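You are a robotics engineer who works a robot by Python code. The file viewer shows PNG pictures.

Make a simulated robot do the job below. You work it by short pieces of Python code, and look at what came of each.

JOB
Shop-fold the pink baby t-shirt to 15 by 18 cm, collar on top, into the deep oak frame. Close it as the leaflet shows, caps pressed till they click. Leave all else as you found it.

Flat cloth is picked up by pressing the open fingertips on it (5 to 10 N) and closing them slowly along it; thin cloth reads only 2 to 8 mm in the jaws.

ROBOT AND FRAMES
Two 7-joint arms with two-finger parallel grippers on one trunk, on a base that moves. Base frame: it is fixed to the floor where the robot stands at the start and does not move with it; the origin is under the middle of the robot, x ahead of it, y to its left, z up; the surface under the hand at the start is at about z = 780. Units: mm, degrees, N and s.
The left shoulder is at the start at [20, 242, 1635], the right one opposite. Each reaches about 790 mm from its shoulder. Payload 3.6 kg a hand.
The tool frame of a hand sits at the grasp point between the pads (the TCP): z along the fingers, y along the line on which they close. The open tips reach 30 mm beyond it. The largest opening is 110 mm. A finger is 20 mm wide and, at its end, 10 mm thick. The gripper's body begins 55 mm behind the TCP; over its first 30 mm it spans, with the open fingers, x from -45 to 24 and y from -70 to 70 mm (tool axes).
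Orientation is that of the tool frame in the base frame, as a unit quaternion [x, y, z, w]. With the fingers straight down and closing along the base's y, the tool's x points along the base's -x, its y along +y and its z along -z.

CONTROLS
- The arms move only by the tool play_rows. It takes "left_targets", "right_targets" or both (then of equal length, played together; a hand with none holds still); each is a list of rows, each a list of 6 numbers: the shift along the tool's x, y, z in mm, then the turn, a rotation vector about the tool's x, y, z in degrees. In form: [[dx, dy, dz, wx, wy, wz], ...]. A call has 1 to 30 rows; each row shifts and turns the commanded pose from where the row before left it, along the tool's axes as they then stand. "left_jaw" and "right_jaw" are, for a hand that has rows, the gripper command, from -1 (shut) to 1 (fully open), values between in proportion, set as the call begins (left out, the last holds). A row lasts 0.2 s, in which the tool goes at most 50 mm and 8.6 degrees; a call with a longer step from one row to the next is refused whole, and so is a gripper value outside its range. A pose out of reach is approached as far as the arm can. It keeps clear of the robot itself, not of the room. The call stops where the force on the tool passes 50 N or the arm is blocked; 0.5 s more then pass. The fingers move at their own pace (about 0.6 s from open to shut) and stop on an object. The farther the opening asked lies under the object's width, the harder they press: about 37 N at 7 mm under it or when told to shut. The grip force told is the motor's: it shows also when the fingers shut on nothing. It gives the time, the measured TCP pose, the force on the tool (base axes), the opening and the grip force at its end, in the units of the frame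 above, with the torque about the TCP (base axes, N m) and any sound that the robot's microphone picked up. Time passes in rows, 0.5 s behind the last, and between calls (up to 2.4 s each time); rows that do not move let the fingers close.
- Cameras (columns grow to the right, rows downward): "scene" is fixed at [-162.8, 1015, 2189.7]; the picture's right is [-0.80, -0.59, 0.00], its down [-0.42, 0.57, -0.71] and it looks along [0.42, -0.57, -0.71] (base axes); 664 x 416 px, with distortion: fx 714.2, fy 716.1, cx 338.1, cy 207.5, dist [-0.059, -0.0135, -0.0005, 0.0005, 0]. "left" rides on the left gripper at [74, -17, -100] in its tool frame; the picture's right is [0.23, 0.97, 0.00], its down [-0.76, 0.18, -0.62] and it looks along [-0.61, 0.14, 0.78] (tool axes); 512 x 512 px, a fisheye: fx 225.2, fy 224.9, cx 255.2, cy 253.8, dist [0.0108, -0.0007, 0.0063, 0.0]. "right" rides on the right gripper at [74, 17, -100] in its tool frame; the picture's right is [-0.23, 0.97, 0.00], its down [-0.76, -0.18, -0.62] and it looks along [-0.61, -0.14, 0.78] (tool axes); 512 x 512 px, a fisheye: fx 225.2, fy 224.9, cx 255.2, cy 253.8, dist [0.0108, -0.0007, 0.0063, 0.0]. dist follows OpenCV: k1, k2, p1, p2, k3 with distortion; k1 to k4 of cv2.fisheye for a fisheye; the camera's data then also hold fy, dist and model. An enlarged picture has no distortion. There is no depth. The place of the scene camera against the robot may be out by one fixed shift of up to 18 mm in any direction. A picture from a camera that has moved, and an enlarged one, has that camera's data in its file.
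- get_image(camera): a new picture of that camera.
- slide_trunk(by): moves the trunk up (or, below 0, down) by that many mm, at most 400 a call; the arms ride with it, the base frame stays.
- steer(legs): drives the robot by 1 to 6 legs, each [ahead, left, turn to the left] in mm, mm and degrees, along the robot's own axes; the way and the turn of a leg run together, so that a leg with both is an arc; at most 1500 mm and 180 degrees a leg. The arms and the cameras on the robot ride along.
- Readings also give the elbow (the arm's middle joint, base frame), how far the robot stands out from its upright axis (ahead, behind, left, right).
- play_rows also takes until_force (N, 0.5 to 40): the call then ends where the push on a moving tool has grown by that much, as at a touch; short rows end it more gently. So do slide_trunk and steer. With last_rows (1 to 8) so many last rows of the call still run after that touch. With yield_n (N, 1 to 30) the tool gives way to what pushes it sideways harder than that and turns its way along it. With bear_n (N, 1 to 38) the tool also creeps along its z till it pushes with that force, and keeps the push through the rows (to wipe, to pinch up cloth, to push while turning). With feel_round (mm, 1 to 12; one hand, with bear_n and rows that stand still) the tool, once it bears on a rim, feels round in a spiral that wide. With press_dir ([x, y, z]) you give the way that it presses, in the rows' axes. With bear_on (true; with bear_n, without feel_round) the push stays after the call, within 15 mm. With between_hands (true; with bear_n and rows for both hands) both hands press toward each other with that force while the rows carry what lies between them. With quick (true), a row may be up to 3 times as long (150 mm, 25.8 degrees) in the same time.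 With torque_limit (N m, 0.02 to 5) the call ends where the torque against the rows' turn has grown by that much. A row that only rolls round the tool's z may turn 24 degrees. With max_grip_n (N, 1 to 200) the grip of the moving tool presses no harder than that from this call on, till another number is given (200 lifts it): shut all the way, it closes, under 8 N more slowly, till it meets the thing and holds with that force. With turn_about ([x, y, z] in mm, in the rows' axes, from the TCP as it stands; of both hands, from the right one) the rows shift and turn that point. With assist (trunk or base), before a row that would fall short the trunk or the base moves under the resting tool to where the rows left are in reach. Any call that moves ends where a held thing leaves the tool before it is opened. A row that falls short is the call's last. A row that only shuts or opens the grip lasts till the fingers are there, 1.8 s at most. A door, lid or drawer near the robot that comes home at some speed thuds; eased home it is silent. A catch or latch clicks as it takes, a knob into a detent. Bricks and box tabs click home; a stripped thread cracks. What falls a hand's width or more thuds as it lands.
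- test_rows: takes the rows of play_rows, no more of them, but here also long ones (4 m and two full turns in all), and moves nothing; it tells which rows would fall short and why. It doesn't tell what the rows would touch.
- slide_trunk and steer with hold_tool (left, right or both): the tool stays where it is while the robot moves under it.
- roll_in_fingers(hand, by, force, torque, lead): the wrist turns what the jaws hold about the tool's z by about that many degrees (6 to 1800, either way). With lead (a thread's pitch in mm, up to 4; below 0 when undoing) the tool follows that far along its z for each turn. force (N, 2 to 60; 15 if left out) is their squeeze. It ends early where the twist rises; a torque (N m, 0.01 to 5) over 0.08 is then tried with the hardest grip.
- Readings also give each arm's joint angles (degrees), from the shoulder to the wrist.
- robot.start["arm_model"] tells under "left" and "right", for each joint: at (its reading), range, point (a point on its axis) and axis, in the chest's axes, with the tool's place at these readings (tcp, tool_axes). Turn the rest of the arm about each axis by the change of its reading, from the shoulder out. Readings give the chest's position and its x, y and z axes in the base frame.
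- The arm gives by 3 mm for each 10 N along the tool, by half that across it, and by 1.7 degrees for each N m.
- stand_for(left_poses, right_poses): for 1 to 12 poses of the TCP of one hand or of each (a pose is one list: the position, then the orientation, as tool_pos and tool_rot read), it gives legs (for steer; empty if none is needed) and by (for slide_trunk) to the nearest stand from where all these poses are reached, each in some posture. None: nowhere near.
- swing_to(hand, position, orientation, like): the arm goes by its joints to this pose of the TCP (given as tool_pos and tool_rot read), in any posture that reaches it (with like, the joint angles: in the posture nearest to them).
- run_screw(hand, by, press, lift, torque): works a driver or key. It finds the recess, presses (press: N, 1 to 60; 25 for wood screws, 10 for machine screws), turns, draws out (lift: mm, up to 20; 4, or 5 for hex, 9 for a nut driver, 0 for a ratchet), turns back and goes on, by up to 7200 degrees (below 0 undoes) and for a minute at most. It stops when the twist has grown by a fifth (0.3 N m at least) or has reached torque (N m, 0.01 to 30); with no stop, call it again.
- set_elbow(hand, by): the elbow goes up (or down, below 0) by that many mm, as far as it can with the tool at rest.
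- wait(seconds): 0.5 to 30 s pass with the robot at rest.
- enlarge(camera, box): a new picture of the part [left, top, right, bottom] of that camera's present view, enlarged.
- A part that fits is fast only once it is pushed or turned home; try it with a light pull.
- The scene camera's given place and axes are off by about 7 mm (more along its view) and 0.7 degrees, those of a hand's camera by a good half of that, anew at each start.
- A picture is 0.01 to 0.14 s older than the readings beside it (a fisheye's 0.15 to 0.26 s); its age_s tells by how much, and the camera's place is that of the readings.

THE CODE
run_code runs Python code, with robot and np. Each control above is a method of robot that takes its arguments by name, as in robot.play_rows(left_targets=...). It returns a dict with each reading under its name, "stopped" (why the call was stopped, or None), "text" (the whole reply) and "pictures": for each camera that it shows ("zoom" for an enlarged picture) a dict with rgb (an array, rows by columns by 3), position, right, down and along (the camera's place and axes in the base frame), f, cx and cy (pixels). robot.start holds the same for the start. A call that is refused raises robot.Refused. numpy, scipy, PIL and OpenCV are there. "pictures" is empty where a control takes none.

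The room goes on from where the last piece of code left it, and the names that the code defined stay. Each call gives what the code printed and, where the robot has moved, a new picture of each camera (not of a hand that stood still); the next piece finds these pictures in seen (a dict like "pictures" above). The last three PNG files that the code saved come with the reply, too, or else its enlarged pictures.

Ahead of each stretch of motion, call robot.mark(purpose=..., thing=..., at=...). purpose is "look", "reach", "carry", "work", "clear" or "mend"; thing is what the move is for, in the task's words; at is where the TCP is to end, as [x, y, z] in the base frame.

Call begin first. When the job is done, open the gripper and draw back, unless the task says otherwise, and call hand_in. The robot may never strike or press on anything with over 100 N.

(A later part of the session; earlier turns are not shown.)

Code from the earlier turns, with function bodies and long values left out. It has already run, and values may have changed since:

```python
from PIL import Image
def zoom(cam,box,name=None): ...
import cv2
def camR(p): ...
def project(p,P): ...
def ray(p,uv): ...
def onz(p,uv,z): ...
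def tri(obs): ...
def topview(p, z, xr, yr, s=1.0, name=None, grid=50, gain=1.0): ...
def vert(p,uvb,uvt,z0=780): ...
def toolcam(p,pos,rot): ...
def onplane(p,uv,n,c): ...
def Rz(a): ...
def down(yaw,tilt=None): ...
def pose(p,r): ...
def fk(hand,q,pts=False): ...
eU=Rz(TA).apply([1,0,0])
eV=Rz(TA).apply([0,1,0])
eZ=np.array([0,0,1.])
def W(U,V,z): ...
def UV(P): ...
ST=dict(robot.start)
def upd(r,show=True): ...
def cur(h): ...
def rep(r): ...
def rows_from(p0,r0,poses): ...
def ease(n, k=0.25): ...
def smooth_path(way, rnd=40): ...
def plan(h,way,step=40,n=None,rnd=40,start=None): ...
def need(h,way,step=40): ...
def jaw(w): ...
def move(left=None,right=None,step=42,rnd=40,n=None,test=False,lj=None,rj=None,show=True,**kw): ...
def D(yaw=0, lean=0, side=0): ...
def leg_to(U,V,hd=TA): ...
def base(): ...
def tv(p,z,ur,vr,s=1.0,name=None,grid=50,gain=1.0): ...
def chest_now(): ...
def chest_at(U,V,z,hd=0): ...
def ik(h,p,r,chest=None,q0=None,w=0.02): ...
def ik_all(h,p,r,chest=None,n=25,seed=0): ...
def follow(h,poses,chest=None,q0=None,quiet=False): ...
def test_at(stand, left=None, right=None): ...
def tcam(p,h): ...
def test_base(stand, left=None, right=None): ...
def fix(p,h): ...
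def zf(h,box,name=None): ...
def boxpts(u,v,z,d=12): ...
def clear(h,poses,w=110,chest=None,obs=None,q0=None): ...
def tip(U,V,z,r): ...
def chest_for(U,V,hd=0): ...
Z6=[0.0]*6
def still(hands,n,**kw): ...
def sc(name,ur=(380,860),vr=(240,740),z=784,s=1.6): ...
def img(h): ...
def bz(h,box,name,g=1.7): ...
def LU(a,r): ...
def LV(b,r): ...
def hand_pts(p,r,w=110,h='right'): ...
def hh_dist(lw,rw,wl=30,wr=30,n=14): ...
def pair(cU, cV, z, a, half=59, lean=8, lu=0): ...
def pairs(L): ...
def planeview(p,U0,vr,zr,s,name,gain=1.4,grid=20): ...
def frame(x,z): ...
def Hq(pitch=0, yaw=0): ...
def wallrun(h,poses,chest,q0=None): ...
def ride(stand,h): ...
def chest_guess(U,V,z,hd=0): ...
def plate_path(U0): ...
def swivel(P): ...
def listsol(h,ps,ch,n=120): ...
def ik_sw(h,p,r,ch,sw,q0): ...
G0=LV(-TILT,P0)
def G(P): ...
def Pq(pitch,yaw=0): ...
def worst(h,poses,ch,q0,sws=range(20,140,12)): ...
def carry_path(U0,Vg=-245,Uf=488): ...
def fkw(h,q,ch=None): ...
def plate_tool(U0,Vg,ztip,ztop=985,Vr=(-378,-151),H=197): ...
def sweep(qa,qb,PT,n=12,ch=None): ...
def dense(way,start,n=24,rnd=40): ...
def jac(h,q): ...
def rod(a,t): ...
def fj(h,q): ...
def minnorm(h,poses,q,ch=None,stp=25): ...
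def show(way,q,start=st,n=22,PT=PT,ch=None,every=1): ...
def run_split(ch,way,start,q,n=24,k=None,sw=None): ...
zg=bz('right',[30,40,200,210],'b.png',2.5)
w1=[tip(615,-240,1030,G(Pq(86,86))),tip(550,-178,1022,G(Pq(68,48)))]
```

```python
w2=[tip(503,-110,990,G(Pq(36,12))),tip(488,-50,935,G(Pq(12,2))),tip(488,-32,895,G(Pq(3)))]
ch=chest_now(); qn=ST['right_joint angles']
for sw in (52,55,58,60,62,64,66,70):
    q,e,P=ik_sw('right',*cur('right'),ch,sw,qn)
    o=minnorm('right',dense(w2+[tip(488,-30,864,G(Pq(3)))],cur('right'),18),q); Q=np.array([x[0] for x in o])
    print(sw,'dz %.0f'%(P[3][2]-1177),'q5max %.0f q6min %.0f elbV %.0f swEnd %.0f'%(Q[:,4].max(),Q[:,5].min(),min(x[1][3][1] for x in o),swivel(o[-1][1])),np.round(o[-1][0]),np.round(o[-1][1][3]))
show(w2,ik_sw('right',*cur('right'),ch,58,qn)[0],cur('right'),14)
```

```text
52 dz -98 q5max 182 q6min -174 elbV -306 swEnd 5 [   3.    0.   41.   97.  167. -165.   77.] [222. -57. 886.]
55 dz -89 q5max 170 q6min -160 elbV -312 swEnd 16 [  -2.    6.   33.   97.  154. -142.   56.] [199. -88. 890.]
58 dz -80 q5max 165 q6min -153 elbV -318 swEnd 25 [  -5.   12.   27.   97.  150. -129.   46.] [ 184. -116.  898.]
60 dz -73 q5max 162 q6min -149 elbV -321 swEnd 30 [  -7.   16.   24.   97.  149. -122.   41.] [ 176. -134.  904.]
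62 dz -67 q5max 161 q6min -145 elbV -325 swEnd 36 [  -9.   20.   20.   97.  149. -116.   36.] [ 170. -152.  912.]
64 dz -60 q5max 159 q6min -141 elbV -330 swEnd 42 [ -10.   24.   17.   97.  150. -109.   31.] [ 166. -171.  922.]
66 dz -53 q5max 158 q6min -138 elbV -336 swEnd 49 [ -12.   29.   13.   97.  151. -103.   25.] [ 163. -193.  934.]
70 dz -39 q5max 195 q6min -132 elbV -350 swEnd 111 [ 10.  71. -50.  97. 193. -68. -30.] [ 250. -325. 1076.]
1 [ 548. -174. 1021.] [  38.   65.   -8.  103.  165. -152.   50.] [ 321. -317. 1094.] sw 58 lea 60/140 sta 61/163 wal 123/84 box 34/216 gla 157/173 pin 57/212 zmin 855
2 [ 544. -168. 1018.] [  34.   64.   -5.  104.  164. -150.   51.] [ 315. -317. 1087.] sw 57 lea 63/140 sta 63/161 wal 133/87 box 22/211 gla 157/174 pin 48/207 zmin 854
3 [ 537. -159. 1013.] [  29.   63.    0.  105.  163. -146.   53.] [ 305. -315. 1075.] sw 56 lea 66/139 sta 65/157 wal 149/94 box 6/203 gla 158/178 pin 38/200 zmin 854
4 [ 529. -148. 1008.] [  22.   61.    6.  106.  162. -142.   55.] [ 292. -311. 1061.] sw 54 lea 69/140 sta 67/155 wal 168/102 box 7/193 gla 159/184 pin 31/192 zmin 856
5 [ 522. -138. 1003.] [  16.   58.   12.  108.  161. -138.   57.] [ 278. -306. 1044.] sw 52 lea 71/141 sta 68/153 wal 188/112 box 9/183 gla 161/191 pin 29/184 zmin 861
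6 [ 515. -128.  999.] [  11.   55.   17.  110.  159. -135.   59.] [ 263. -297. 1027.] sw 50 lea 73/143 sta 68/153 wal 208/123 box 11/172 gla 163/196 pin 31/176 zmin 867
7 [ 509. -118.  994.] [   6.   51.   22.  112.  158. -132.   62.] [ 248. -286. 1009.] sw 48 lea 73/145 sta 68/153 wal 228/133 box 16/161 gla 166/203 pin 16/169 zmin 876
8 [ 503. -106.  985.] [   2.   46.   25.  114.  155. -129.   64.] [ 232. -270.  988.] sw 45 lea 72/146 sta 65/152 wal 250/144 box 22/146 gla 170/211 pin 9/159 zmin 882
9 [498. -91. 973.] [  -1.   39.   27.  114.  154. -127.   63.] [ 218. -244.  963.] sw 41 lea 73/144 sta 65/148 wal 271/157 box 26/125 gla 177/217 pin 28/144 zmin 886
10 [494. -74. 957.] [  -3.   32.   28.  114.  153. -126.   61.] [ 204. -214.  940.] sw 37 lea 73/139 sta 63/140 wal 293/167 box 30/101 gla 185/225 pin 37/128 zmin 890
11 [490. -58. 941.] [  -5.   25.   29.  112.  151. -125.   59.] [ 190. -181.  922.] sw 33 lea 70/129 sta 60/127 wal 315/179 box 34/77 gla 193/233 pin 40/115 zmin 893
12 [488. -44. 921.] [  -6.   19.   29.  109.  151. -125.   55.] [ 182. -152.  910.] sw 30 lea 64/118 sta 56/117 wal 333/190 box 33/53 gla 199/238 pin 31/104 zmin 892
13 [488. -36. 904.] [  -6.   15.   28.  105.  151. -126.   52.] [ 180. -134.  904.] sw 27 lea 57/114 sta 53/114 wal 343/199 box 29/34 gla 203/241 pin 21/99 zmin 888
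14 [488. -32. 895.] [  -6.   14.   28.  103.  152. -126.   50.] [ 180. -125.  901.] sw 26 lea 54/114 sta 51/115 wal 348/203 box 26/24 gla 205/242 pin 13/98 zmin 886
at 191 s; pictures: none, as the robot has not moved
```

```python
w2=[tip(507,-125,1022,G(Pq(38,14))),tip(488,-55,950,G(Pq(12,2))),tip(488,-34,900,G(Pq(3)))]
for sw in (60,62,64):
    q,e,P=ik_sw('right',*cur('right'),ch,sw,qn)
    o=minnorm('right',dense(w2+[tip(488,-30,864,G(Pq(3)))],cur('right'),18),q); Q=np.array([x[0] for x in o])
    print(sw,'dz %.0f'%(P[3][2]-1177),'q5max %.0f q6min %.0f elbV %.0f swEnd %.0f'%(Q[:,4].max(),Q[:,5].min(),min(x[1][3][1] for x in o),swivel(o[-1][1])))
upd(robot.set_elbow(hand='right',by=-62))
print(ST['right_joint angles'],UV(np.array(ST['right_elbow'])))
show(w2,ST['right_joint angles'],cur('right'),14)
move(right=w2+[tip(488,-30,864,G(Pq(3)))],test=True)
```

```text
60 dz -73 q5max 163 q6min -149 elbV -323 swEnd 30
62 dz -67 q5max 161 q6min -145 elbV -328 swEnd 36
64 dz -60 q5max 159 q6min -141 elbV -334 swEnd 42
t 192.6 stopped: None
  left UVz [471.22 291.2  989.7 ] z [-0.   -0.1  -0.99] x [ 0.    0.99 -0.1 ] F [-0.1, 0.3, 0.0] w 18.7 g 0.0
  right UVz [ 554.1  -189.28 1049.5 ] z [-0.13  0.4  -0.91] x [-0.71 -0.68 -0.19] F [0.1, 0.0, -0.7] w 1.7 g 23.1
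[41.6, 68.7, -15.2, 102.9, 159.2, -143.4, 39.9] [ 316.14 -324.79 1116.  ]
1 [ 548. -175. 1022.] [  40.   69.  -14.  103.  159. -142.   40.] [ 314. -326. 1114.] sw 63 lea 60/141 sta 61/165 wal 122/83 box 34/218 gla 157/174 pin 57/214 zmin 856
2 [ 544. -170. 1022.] [  37.   69.  -11.  103.  159. -139.   41.] [ 307. -328. 1113.] sw 64 lea 64/142 sta 63/165 wal 131/86 box 23/215 gla 158/177 pin 49/211 zmin 858
3 [ 537. -162. 1022.] [  31.   70.   -7.  104.  159. -134.   41.] [ 296. -330. 1110.] sw 65 lea 68/144 sta 67/165 wal 146/91 box 13/211 gla 160/182 pin 40/208 zmin 863
4 [ 530. -153. 1022.] [  23.   70.   -0.  105.  159. -128.   42.] [ 282. -332. 1106.] sw 65 lea 73/147 sta 71/166 wal 163/98 box 18/206 gla 161/189 pin 33/204 zmin 870
5 [ 523. -145. 1022.] [  14.   70.    7.  107.  159. -123.   44.] [ 267. -332. 1099.] sw 65 lea 77/150 sta 73/168 wal 182/106 box 26/201 gla 163/198 pin 34/200 zmin 880
6 [ 516. -136. 1022.] [   6.   68.   15.  109.  159. -119.   47.] [ 252. -329. 1087.] sw 64 lea 80/154 sta 75/170 wal 200/115 box 35/195 gla 165/204 pin 41/196 zmin 892
7 [ 510. -127. 1020.] [   0.   64.   21.  111.  158. -116.   50.] [ 236. -323. 1070.] sw 62 lea 81/157 sta 75/172 wal 220/124 box 44/187 gla 167/210 pin 30/191 zmin 903
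8 [ 504. -114. 1010.] [  -4.   58.   24.  113.  157. -114.   51.] [ 221. -309. 1043.] sw 59 lea 82/156 sta 74/167 wal 242/136 box 49/170 gla 170/214 pin 27/178 zmin 909
9 [499. -96. 993.] [  -7.   51.   25.  114.  154. -111.   50.] [ 205. -287. 1011.] sw 55 lea 82/152 sta 72/159 wal 265/151 box 49/144 gla 175/217 pin 44/158 zmin 908
10 [494. -78. 974.] [  -9.   43.   25.  114.  152. -109.   49.] [ 188. -261.  983.] sw 51 lea 80/147 sta 69/152 wal 289/162 box 49/117 gla 183/225 pin 54/139 zmin 909
11 [490. -61. 954.] [ -11.   36.   24.  113.  151. -107.   46.] [ 173. -230.  958.] sw 48 lea 75/135 sta 65/134 wal 313/175 box 50/90 gla 192/234 pin 53/122 zmin 909
12 [488. -47. 930.] [ -12.   30.   22.  110.  150. -108.   42.] [ 164. -203.  940.] sw 45 lea 67/122 sta 59/120 wal 330/188 box 43/62 gla 198/239 pin 40/108 zmin 903
13 [488. -38. 910.] [ -11.   26.   21.  106.  151. -109.   38.] [ 162. -185.  930.] sw 43 lea 60/115 sta 54/115 wal 341/196 box 35/41 gla 202/241 pin 26/100 zmin 895
14 [488. -34. 900.] [ -11.   24.   20.  104.  151. -109.   37.] [ 162. -176.  926.] sw 41 lea 55/114 sta 52/115 wal 346/201 box 31/29 gla 204/242 pin 17/98 zmin 891
16 rows: every row is in reach
at 193 s; pictures: scene
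```

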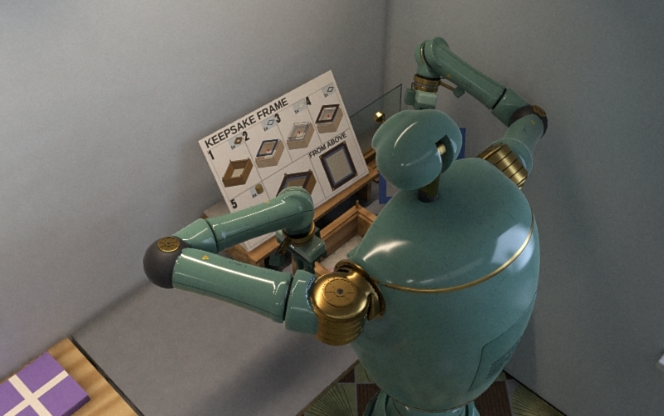

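```python
wl=[tip(468,160,958,D(-90,0))]
move(right=w2,left=wl,test=True)
r=move(right=w2,left=wl,lj=100,rnd=35)
print(ST['right_joint angles'],UV(np.array(ST['right_elbow'])))
pL=img('left'); pR=img('right')
tv(pL,860,(320,620),(-70,240),2.6,'l.png',grid=20,gain=1.5)
```

```text
15 rows: every row is in reach
t 196.1 stopped: None
  left UVz [467.68 160.09 988.2 ] z [-0.  0. -1.] x [0. 1. 0.] F [-0.2, -0.1, 0.0] w 99.6 g 0.0
  right UVz [481.26 -62.92 902.  ] z [ 0.21  0.98 -0.05] x [-0.98  0.21 -0.01] F [-0.4, 0.0, -0.7] w 1.7 g 22.7
  > left joints allow a turn about the tool's z of: [260.0, -180.0]
  > right joints allow a turn about the tool's z of: [160.0, -240.0]
[-11.4, 25.4, 19.3, 103.8, 150.8, -107.9, 35.8] [ 161.2  -179.69  927.9 ]
at 196 s; pictures: scene, right, left, l.png
```

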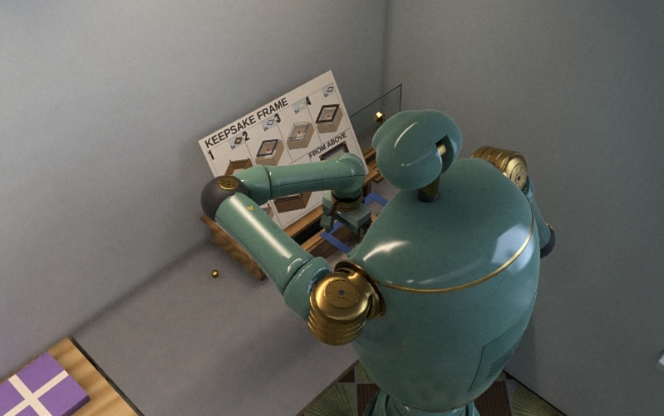

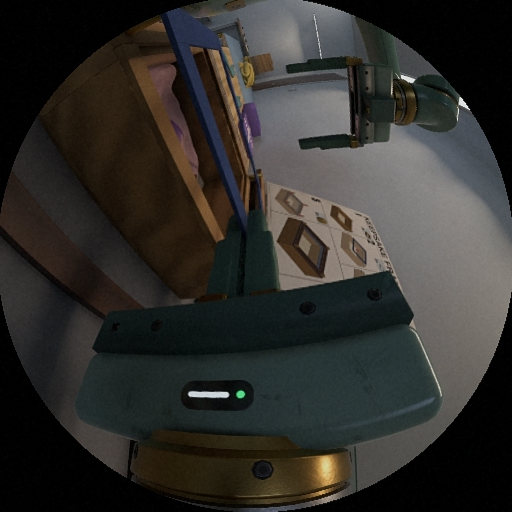

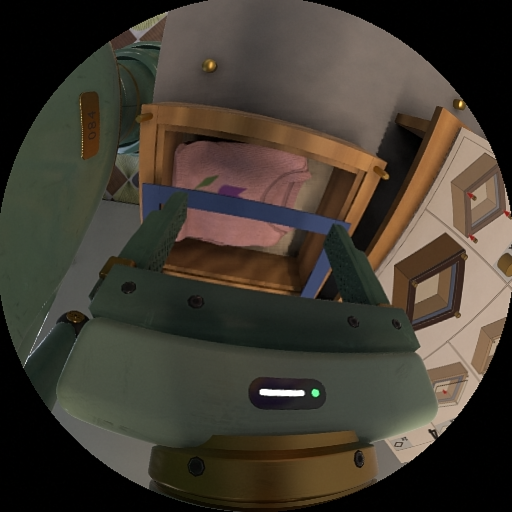

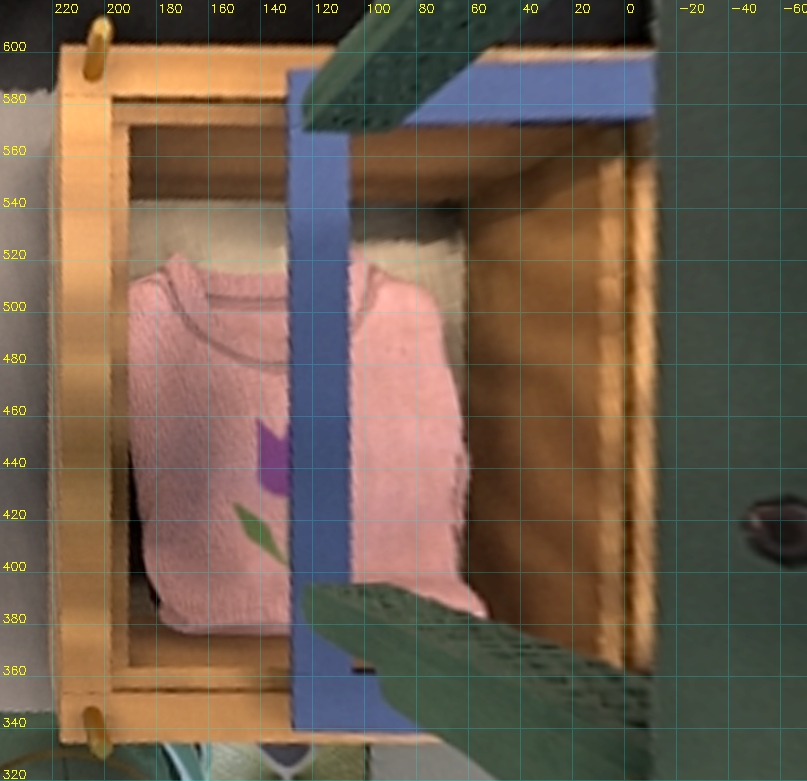

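```python
za=bz('left',[120,95,220,215],'a.png',1.8)
zb=bz('left',[290,145,400,305],'b.png',1.8)
zc=bz('right',[150,0,270,120],'c.png',2.2)
```

```text
at 196 s; pictures: a.png, b.png, c.png
```

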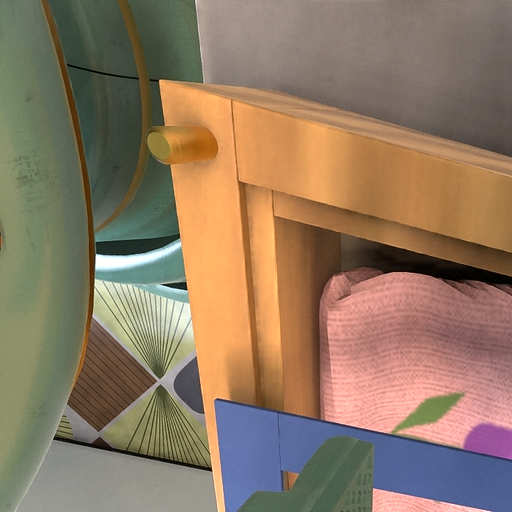

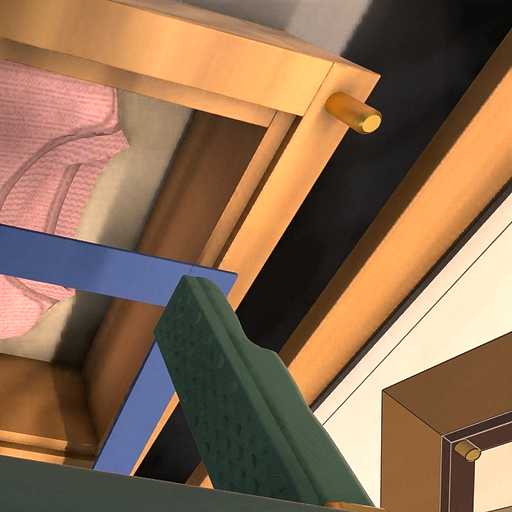

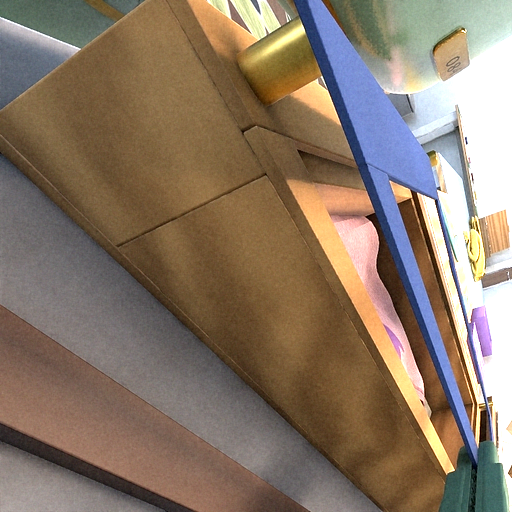

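```python
zd=zf('right',[90,20,260,250]); im=np.clip(zd['rgb']*2.0,0,255).astype(np.uint8)
Image.fromarray(im).rotate(110,Image.BICUBIC,expand=True).resize((1200,1200),Image.BICUBIC).save('a.png')
def pview(p,V0,ur,zr,s,name,gain=1.8,grid=10):
    zs=np.arange(zr[1],zr[0],-1/s); us=np.arange(ur[1],ur[0],-1/s); A,B=np.meshgrid(zs,us,indexing='ij')
    P=V0*eV+B.reshape(-1,1)*eU+A.reshape(-1,1)*eZ; uv=project(p,P).astype(np.float32)
    im=cv2.remap(p['rgb'],uv[:,0].reshape(A.shape),uv[:,1].reshape(A.shape),cv2.INTER_CUBIC); im=np.clip(im*gain,0,255).astype(np.uint8); ov=im.copy()
    for z in np.arange(np.ceil(zr[0]/grid)*grid,zr[1],grid):
        r_=int((zr[1]-z)*s); cv2.line(ov,(0,r_),(im.shape[1],r_),(0,255,255),1); [cv2.putText(I,str(int(z)),(2,r_-2),0,0.4,(255,255,0),1) for I in(im,ov)]
    for v in np.arange(np.ceil(ur[0]/grid/2)*grid*2,ur[1],grid*2):
        c_=int((ur[1]-v)*s); cv2.line(ov,(c_,0),(c_,im.shape[0]),(0,255,255),1); [cv2.putText(I,str(int(v)),(c_+2,12),0,0.4,(255,255,0),1) for I in(im,ov)]
    Image.fromarray(cv2.addWeighted(im,0.85,ov,0.15,0)).save(name)
pview(zd,-23,(320,620),(770,920),4,'b.png')
print(UV(zd['position']))
```

```text
[ 387.06 -144.02  928.37]
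at 196 s; pictures: a.png, b.png
```

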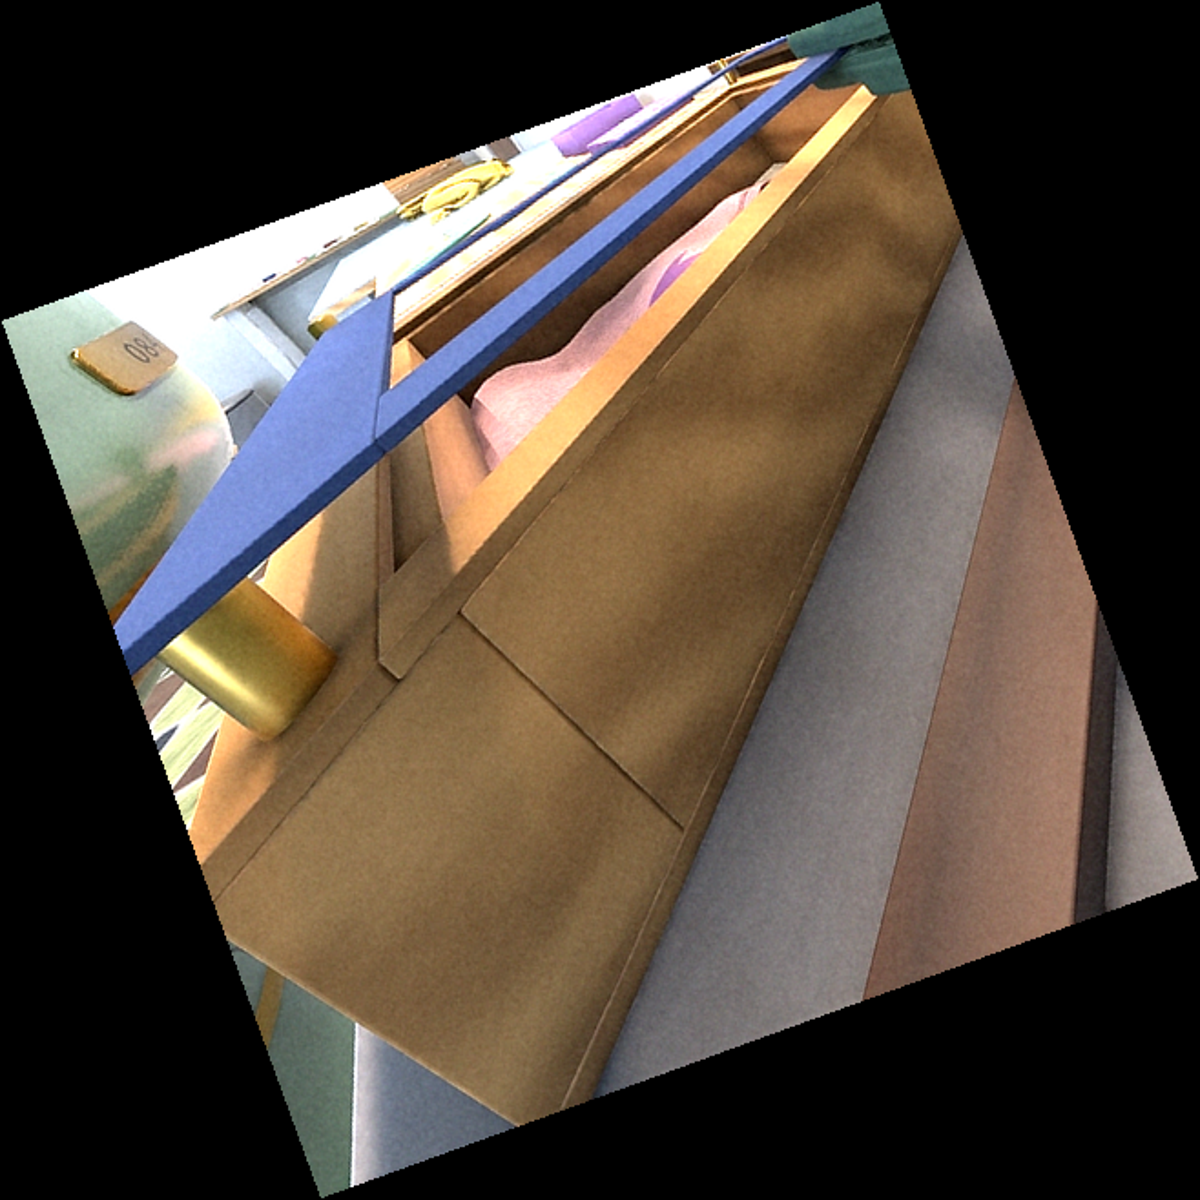

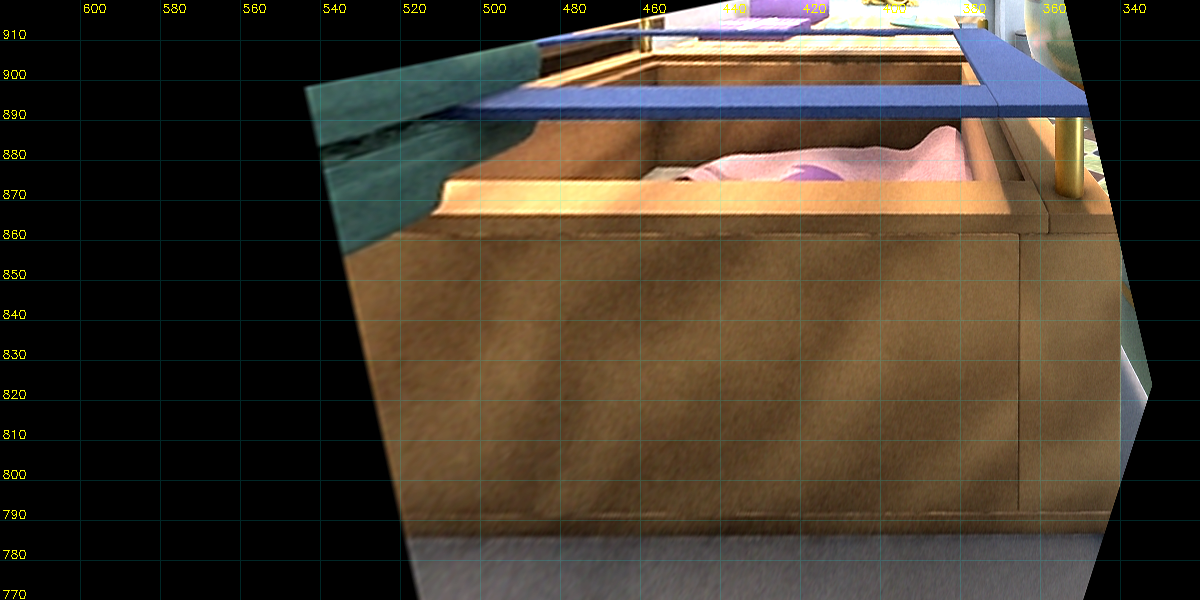

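```python
print('cam',UV(za['position']))
for n_,p_,uv in[('reb NL',za,(239,181)),('reb FL',zb,(305,116)),('out NL',za,(160,81)),('out FL',zb,(381,76)),('reb N edge',za,(256,400)),('reb F edge',zb,(214,266)),('pin NL base',za,(201,144)),('pin FL base',zb,(338,103))]: print(n_,np.round(UV(onz(p_,uv,860)),1))
for z in(884,887,890): print(z,'mat',np.round(UV(onz(za,(216,399),z)),1),np.round(UV(onz(zb,(238,272),z)),1),'far edge',np.round(UV(onz(zb,(131,474),z+6.5)),1),'pins',np.round(UV(onz(za,(158,144),z)),1),np.round(UV(onz(zb,(372,123),z)),1))
```

```text
cam [ 448.86  232.41 1088.61]
reb NL [354.4 197.2 860. ]
reb FL [584.7 197.3 860. ]
out NL [335.3 216.1 860. ]
out FL [603.7 216.  860. ]
reb N edge [354.2 130.2 860. ]
reb F edge [581.8 130.4 860. ]
pin NL base [344.5 204.  860. ]
pin FL base [594.1 204.2 860. ]
884 mat [351.4 138.3 884. ] [578.6 140.8 884. ] far edge [580.4  21.5 890.5] pins [344.5 204.5 884. ] [594.  204.1 884. ]
887 mat [352.9 139.7 887. ] [576.7 142.1 887. ] far edge [578.4  24.7 893.5] pins [346.1 204.9 887. ] [591.9 204.5 887. ]
890 mat [354.3 141.1 890. ] [574.8 143.4 890. ] far edge [576.4  27.9 896.5] pins [347.6 205.3 890. ] [589.8 204.9 890. ]
at 196 s; pictures: none, as the robot has not moved
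```

```python
r=move(right=[tip(490.2,-26,874,G(Pq(2.2,-0.7)))],n=5)
za=bz('left',[120,95,220,215],'a.png',1.8)
zb=bz('left',[290,145,400,305],'b.png',1.8)
zd=zf('right',[90,20,290,250]); pview(zd,-23,(320,620),(770,920),4,'c.png')
```

```text
t 197.4 stopped: None
  left UVz [468.11 159.84 987.8 ] z [-0. -0. -1.] x [ 0.  1. -0.] F [0.2, 0.0, 0.0] w 99.6 g 0.1
  right UVz [484.05 -55.32 875.2 ] z [ 0.22  0.98 -0.04] x [-0.98  0.22 -0.  ] F [0.0, 0.0, -0.9] w 1.7 g 22.5
  > right joints allow a turn about the tool's z of: [170.0, -240.0]
at 197 s; pictures: scene, right, a.png, b.png, c.png
```

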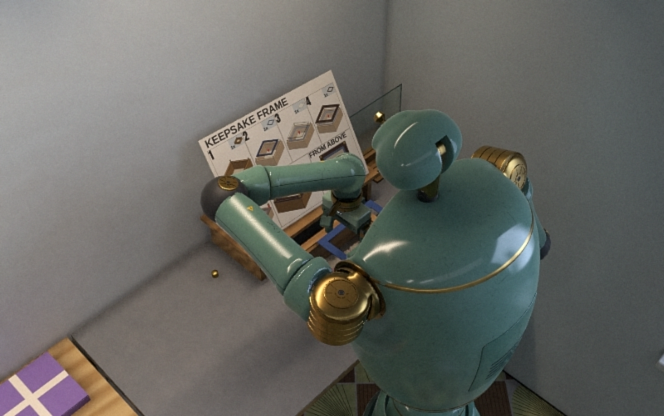

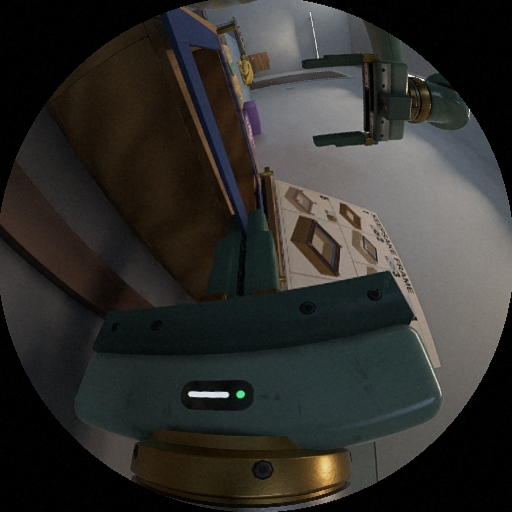

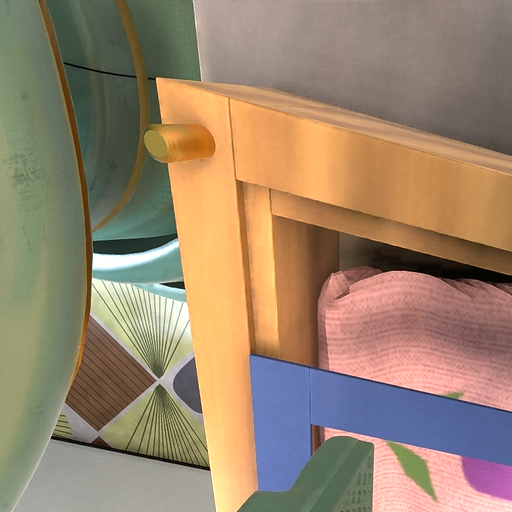

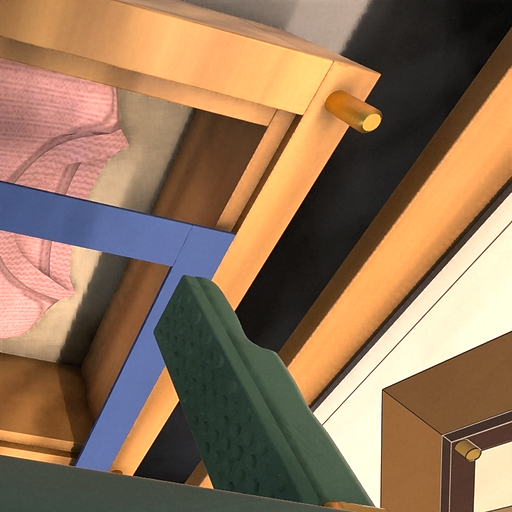

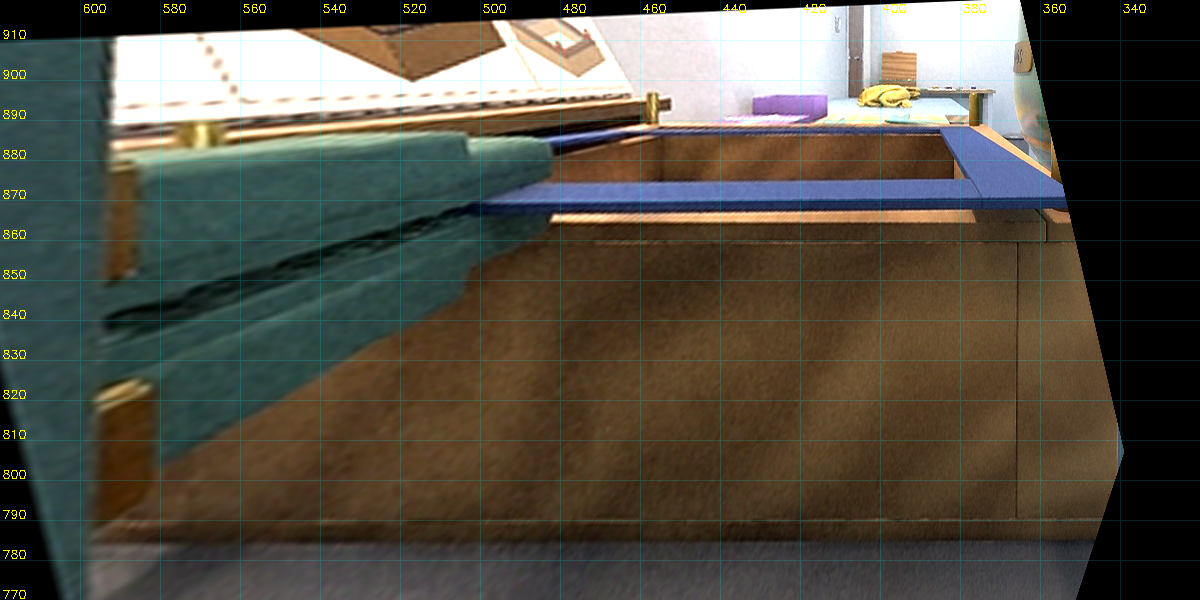

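```python
print('mat',np.round(UV(onz(za,(250,354),864)),1),np.round(UV(onz(zb,(235,235),864)),1),'far edge',np.round(UV(onz(zb,(109,470),869)),1),'near edge',np.round(UV(onz(za,(257,490),865)),1))
r=move(right=[tip(490.2,-26,866,G(Pq(2.2,-0.7)))],n=3,until_force=3)
za=bz('left',[120,95,220,215],'a.png',1.8)
zb=bz('left',[290,145,400,305],'b.png',1.8)
zd=zf('right',[90,20,290,250]); pview(zd,-23,(320,620),(770,920),4,'c.png')
```

```text
mat [355.7 147.7 864. ] [581.3 147.6 864. ] far edge [581.3  -1.  869. ] near edge [354.5  95.8 865. ]
t 198.8 stopped: stopped in row 3 (right hand): the force on the tool changed by as much as was asked; the commanded pose now lies on the row's line, as far along as the tool got
  left UVz [467.91 159.82 987.8 ] z [-0. -0. -1.] x [ 0.  1. -0.] F [0.1, -0.1, 0.0] w 99.6 g 0.1
  right UVz [483.9  -54.94 868.7 ] z [ 0.22  0.97 -0.03] x [-0.98  0.22 -0.01] F [-0.4, 0.1, 0.8] w 1.9 g 22.7
  > right joints allow a turn about the tool's z of: [170.0, -240.0]
  > stopped in row 3 (right hand): the force on the tool changed by as much as was asked; the commanded pose now lies on the row's line, as far along as the tool got
at 199 s; pictures: scene, right, a.png, b.png, c.png
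```

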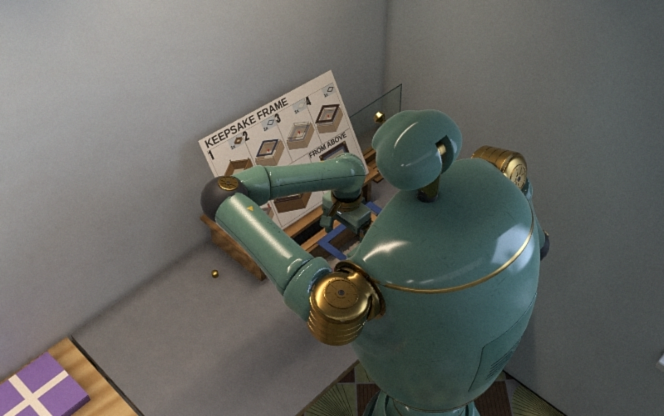

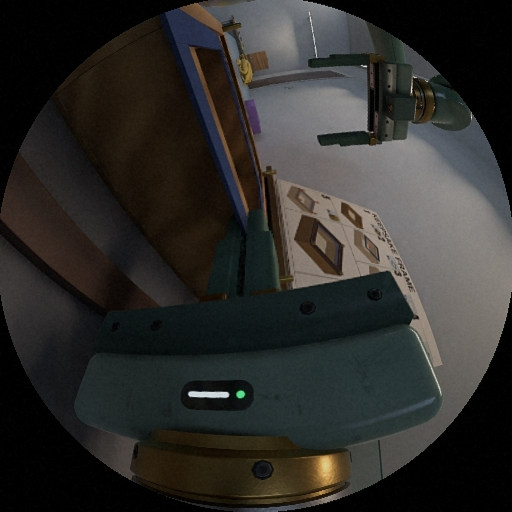

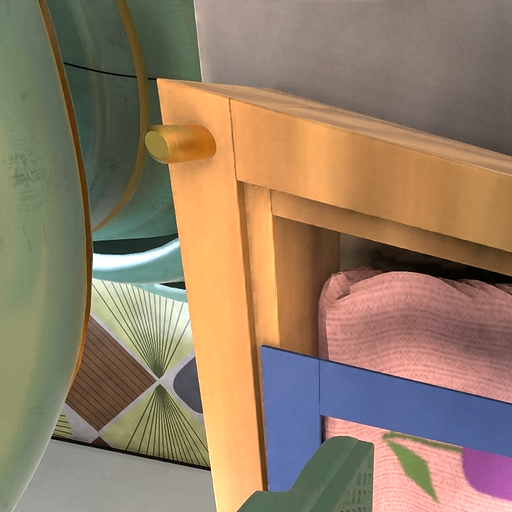

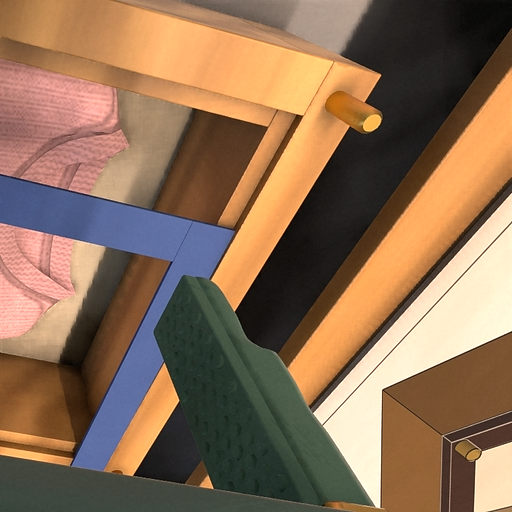

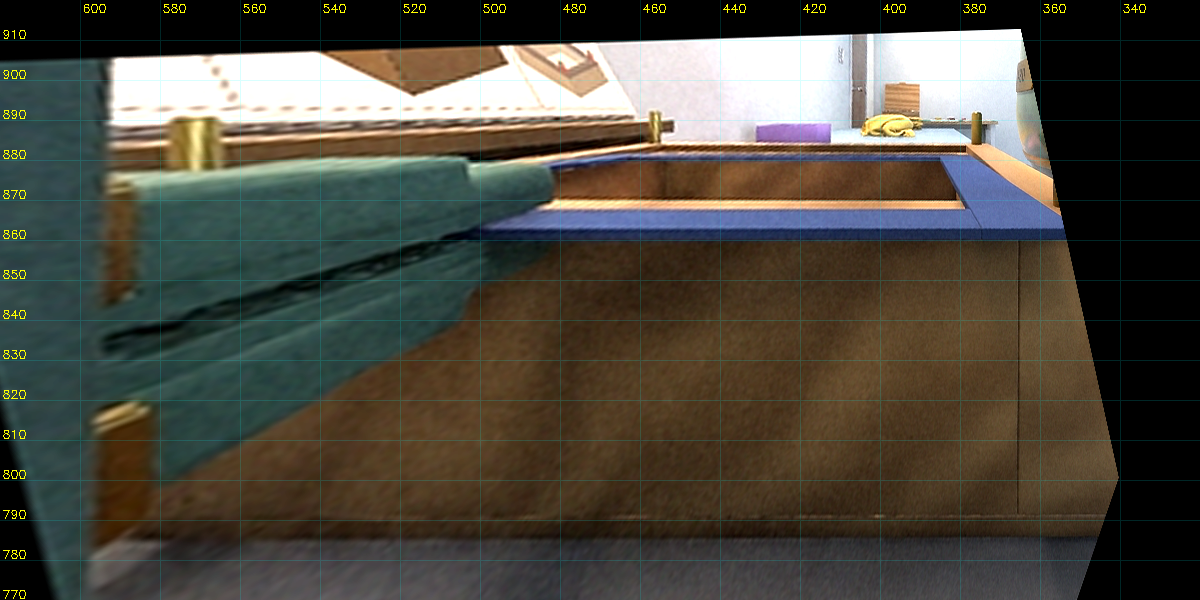

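```python
p,r=cur('right'); back=(p+r.apply([0,0,-34]),r)
wr=[back,tip(492,-85,935,G(Pq(14,3))),tip(560,-160,1030,G(Pq(55,35))),tip(680,-235,1045,G(Pq(88,84))),tip(764,-245,1025,G0)]
PT0=np.array([[0,0,0.]])
show(wr,ST['right_joint angles'],cur('right'),24,PT0)
move(right=wr+[tip(766,-245,955,G0)],test=True)
```

```text
1 [488. -35. 868.] [ -10.   24.   18.   97.  151. -110.   31.] [ 165. -171.  922.] sw 42 lea 152/115 sta 152/116 wal 334/200 box 42/12 gla 291/243 pin 123/98 zmin 869
2 [486. -49. 872.] [ -11.   26.   18.   96.  154. -111.   31.] [ 164. -181.  927.] sw 45 lea 152/121 sta 154/120 wal 320/186 box 57/24 gla 290/244 pin 132/105 zmin 873
3 [487. -61. 887.] [ -11.   28.   20.   98.  154. -111.   33.] [ 164. -195.  935.] sw 47 lea 150/124 sta 153/122 wal 308/174 box 73/39 gla 286/242 pin 138/110 zmin 889
4 [488. -74. 908.] [ -12.   33.   21.  102.  154. -110.   36.] [ 167. -218.  949.] sw 49 lea 150/128 sta 153/124 wal 295/161 box 96/62 gla 281/238 pin 147/117 zmin 912
5 [494. -85. 932.] [ -11.   39.   23.  106.  153. -109.   40.] [ 177. -242.  967.] sw 52 lea 152/132 sta 155/130 wal 284/151 box 121/88 gla 273/228 pin 156/124 zmin 940
6 [502. -96. 950.] [  -7.   45.   21.  106.  155. -112.   42.] [ 198. -267.  987.] sw 54 lea 153/130 sta 155/133 wal 274/146 box 143/109 gla 262/213 pin 166/133 zmin 960
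7 [ 512. -106.  964.] [  -2.   51.   18.  105.  156. -114.   43.] [ 221. -286. 1008.] sw 56 lea 152/128 sta 155/131 wal 265/137 box 160/127 gla 250/198 pin 174/141 zmin 976
8 [ 521. -117.  977.] [   4.   56.   14.  104.  157. -117.   43.] [ 243. -302. 1031.] sw 59 lea 151/126 sta 159/132 wal 256/125 box 178/146 gla 238/184 pin 185/152 zmin 992
9 [ 531. -128.  991.] [  11.   61.    8.  102.  159. -121.   43.] [ 264. -314. 1055.] sw 61 lea 151/125 sta 165/135 wal 247/114 box 196/164 gla 228/174 pin 198/164 zmin 1009
10 [ 541. -139. 1004.] [  21.   65.   -0.  100.  160. -125.   43.] [ 285. -321. 1078.] sw 63 lea 151/125 sta 174/142 wal 237/104 box 215/183 gla 219/169 pin 212/179 zmin 1025
11 [ 551. -150. 1018.] [  33.   67.   -9.   98.  162. -131.   45.] [ 305. -323. 1097.] sw 63 lea 152/126 sta 184/151 wal 228/97 box 233/201 gla 212/164 pin 227/195 zmin 1040
12 [ 563. -161. 1028.] [  44.   67.  -18.   96.  163. -139.   47.] [ 326. -321. 1109.] sw 62 lea 151/126 sta 192/158 wal 220/89 box 247/216 gla 204/159 pin 239/207 zmin 1052
13 [ 577. -171. 1032.] [  50.   65.  -22.   92.  165. -145.   45.] [ 343. -315. 1113.] sw 61 lea 148/121 sta 196/162 wal 211/78 box 256/225 gla 192/150 pin 248/215 zmin 1057
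14 [ 592. -181. 1034.] [  56.   63.  -25.   89.  166. -152.   42.] [ 359. -309. 1116.] sw 59 lea 143/117 sta 198/164 wal 203/68 box 263/232 gla 180/143 pin 255/222 zmin 1060
15 [ 607. -190. 1035.] [  60.   61.  -28.   85.  166. -157.   39.] [ 373. -303. 1119.] sw 57 lea 140/115 sta 201/168 wal 195/58 box 271/238 gla 168/139 pin 263/230 zmin 1062
16 [ 622. -200. 1037.] [  64.   59.  -30.   82.  166. -163.   35.] [ 385. -297. 1123.] sw 56 lea 139/115 sta 206/174 wal 187/50 box 279/246 gla 156/133 pin 272/239 zmin 1065
17 [ 637. -209. 1039.] [  67.   56.  -30.   79.  166. -168.   30.] [ 397. -290. 1125.] sw 54 lea 139/116 sta 212/180 wal 179/43 box 288/255 gla 145/120 pin 282/249 zmin 1067
18 [ 653. -219. 1041.] [  69.   54.  -30.   76.  165. -173.   26.] [ 408. -282. 1127.] sw 52 lea 141/116 sta 218/186 wal 171/36 box 298/264 gla 135/109 pin 293/259 zmin 1070
19 [ 669. -228. 1043.] [  70.   52.  -29.   73.  163. -178.   21.] [ 419. -274. 1128.] sw 49 lea 144/115 sta 224/192 wal 163/32 box 308/274 gla 125/97 pin 304/271 zmin 1072
20 [ 691. -235. 1041.] [  72.   48.  -27.   68.  161. -184.   17.] [ 435. -259. 1127.] sw 44 lea 145/113 sta 226/194 wal 157/27 box 316/283 gla 109/79 pin 314/281 zmin 1070
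21 [ 716. -239. 1036.] [  75.   42.  -25.   58.  159. -190.   15.] [ 457. -238. 1133.] sw 39 lea 148/113 sta 224/193 wal 153/23 box 324/291 gla 92/59 pin 323/291 zmin 1066
22 [ 739. -242. 1031.] [  79.   37.  -21.   47.  156. -198.   13.] [ 478. -215. 1144.] sw 31 lea 152/114 sta 222/190 wal 150/20 box 331/298 gla 78/45 pin 331/299 zmin 1060
23 [ 755. -244. 1027.] [  83.   32.  -17.   37.  154. -207.   14.] [ 494. -196. 1160.] sw 24 lea 157/116 sta 220/188 wal 148/18 box 337/305 gla 72/40 pin 338/307 zmin 1057
24 [ 764. -245. 1025.] [  87.   29.  -14.   29.  153. -214.   15.] [ 502. -184. 1177.] sw 18 lea 161/117 sta 219/187 wal 147/18 box 341/309 gla 69/38 pin 342/311 zmin 1054
27 rows: every row is in reach
at 199 s; pictures: scene
```

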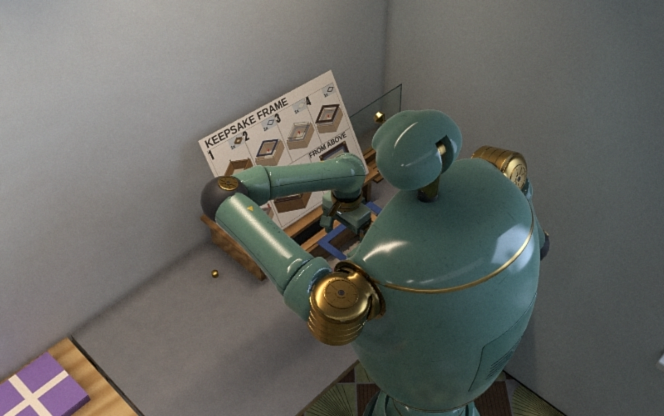

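```python
def play2(rowsL=None,rowsR=None,**kw):
    n=max(len(rowsL or []),len(rowsR or []))
    if rowsL: kw['left_targets']=list(rowsL)+[Z6]*(n-len(rowsL))
    if rowsR: kw['right_targets']=list(rowsR)+[Z6]*(n-len(rowsR))
    return upd(robot.play_rows(**kw))
robot.mark(purpose='reach',thing='blue mat, to slide it home',at=[float(x) for x in tip(468,113,847,D(-90))[0]])
rR=[Z6]*2+list(plan('right',[back,tip(490,-75,905,G(Pq(8,1)))],n=7,rnd=15))
rL=list(plan('left',[tip(468,113,895,D(-90)),tip(468,113,847,D(-90))],n=9,rnd=25))
r=play2(rL,rR,right_jaw=jaw(30))
pL=img('left'); tv(pL,857,(330,610),(40,230),3,'l.png',grid=20,gain=1.5)
```

```text
t 201.0 stopped: None
  left UVz [467.77 113.35 876.8 ] z [-0. -0. -1.] x [ 0.  1. -0.] F [0.5, 0.2, -0.1] w 99.6 g 0.1
  right UVz [ 483.96 -103.79  909.  ] z [ 0.19  0.97 -0.14] x [-0.98  0.19 -0.03] F [0.1, -0.2, -0.7] w 29.8 g 0.0
  > left joints allow a turn about the tool's z of: [220.0, -140.0]
  > right joints allow a turn about the tool's z of: [160.0, -240.0]
at 201 s; pictures: scene, right, left, l.png
```

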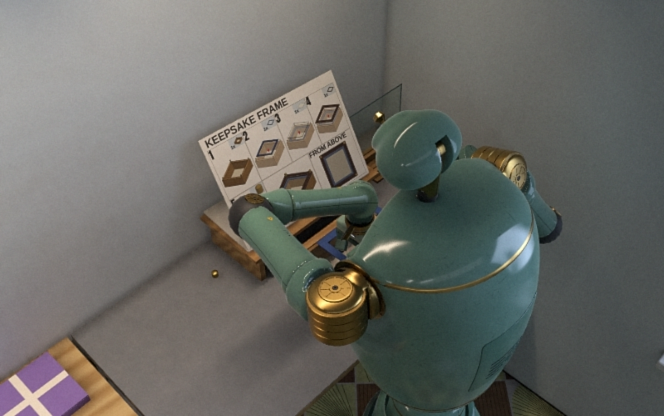

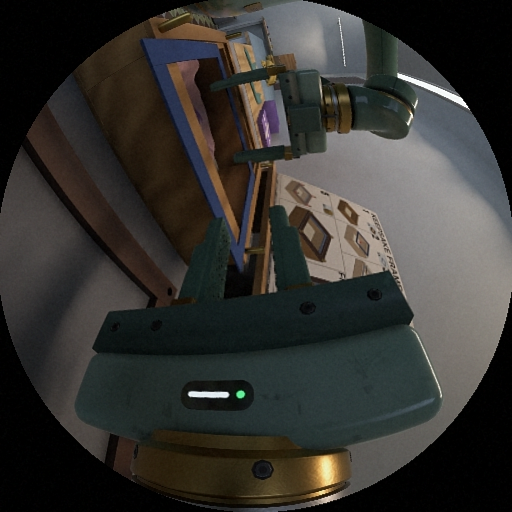

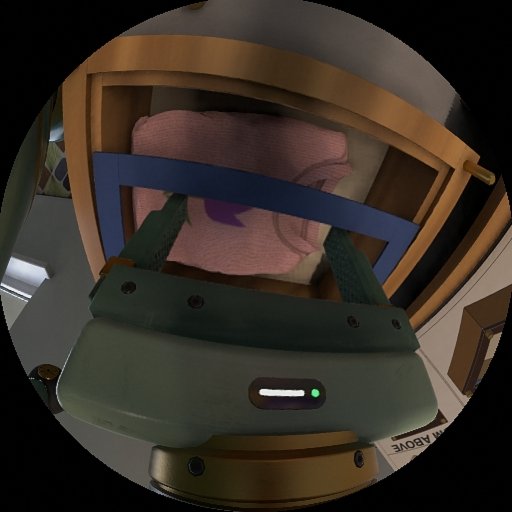

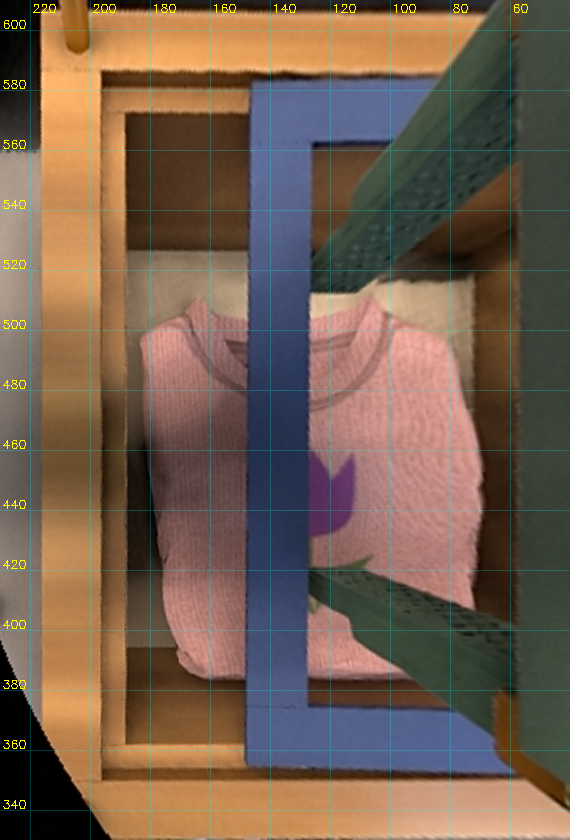

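```python
robot.mark(purpose='work',thing='blue mat into the rebate',at=[float(x) for x in tip(468,166,847,D(-90))[0]])
r=move(left=[tip(468,165.8,847,D(-90))],n=6,until_force=4)
pL=img('left'); tv(pL,857,(330,610),(80,240),3,'l.png',grid=20,gain=1.5)
zc=bz('right',[130,0,290,280],'c.png',2.0)
```

```text
t 203.5 stopped: None
  left UVz [467.71 166.34 876.4 ] z [ 0.  0. -1.] x [-0.  1.  0.] F [0.1, 0.3, -0.4] w 99.6 g 0.1
  right UVz [ 484.12 -103.47  908.9 ] z [ 0.19  0.97 -0.14] x [-0.98  0.19 -0.03] F [0.2, 0.0, -0.7] w 29.8 g 0.0
  > left joints allow a turn about the tool's z of: [220.0, -130.0]
at 203 s; pictures: scene, left, l.png, c.png
```

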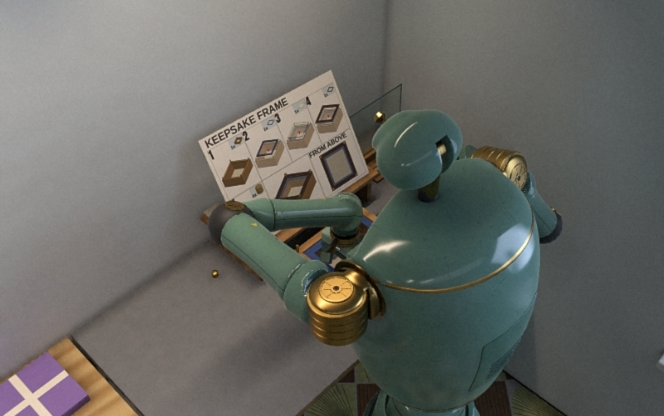

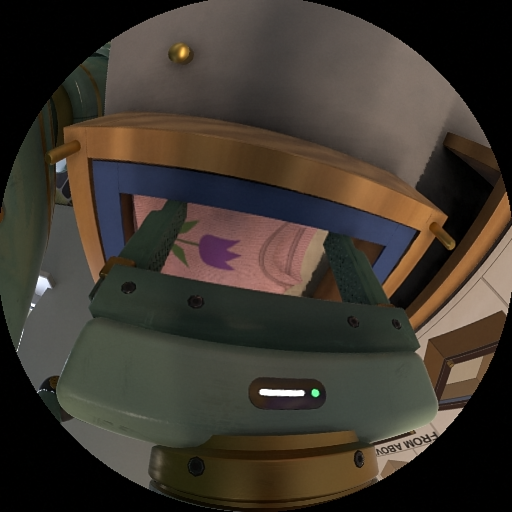

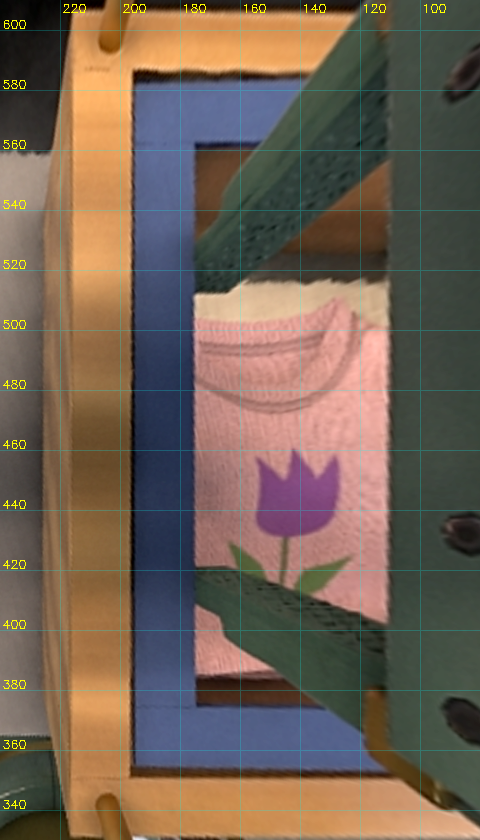

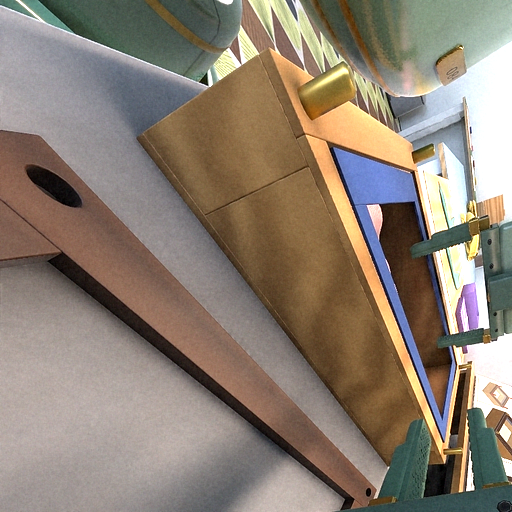

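```python
zc=bz('right',[185,25,235,75],'c.png',2.0)
zd=bz('right',[215,150,265,230],'d.png',2.0)
```

```text
at 203 s; pictures: c.png, d.png
```

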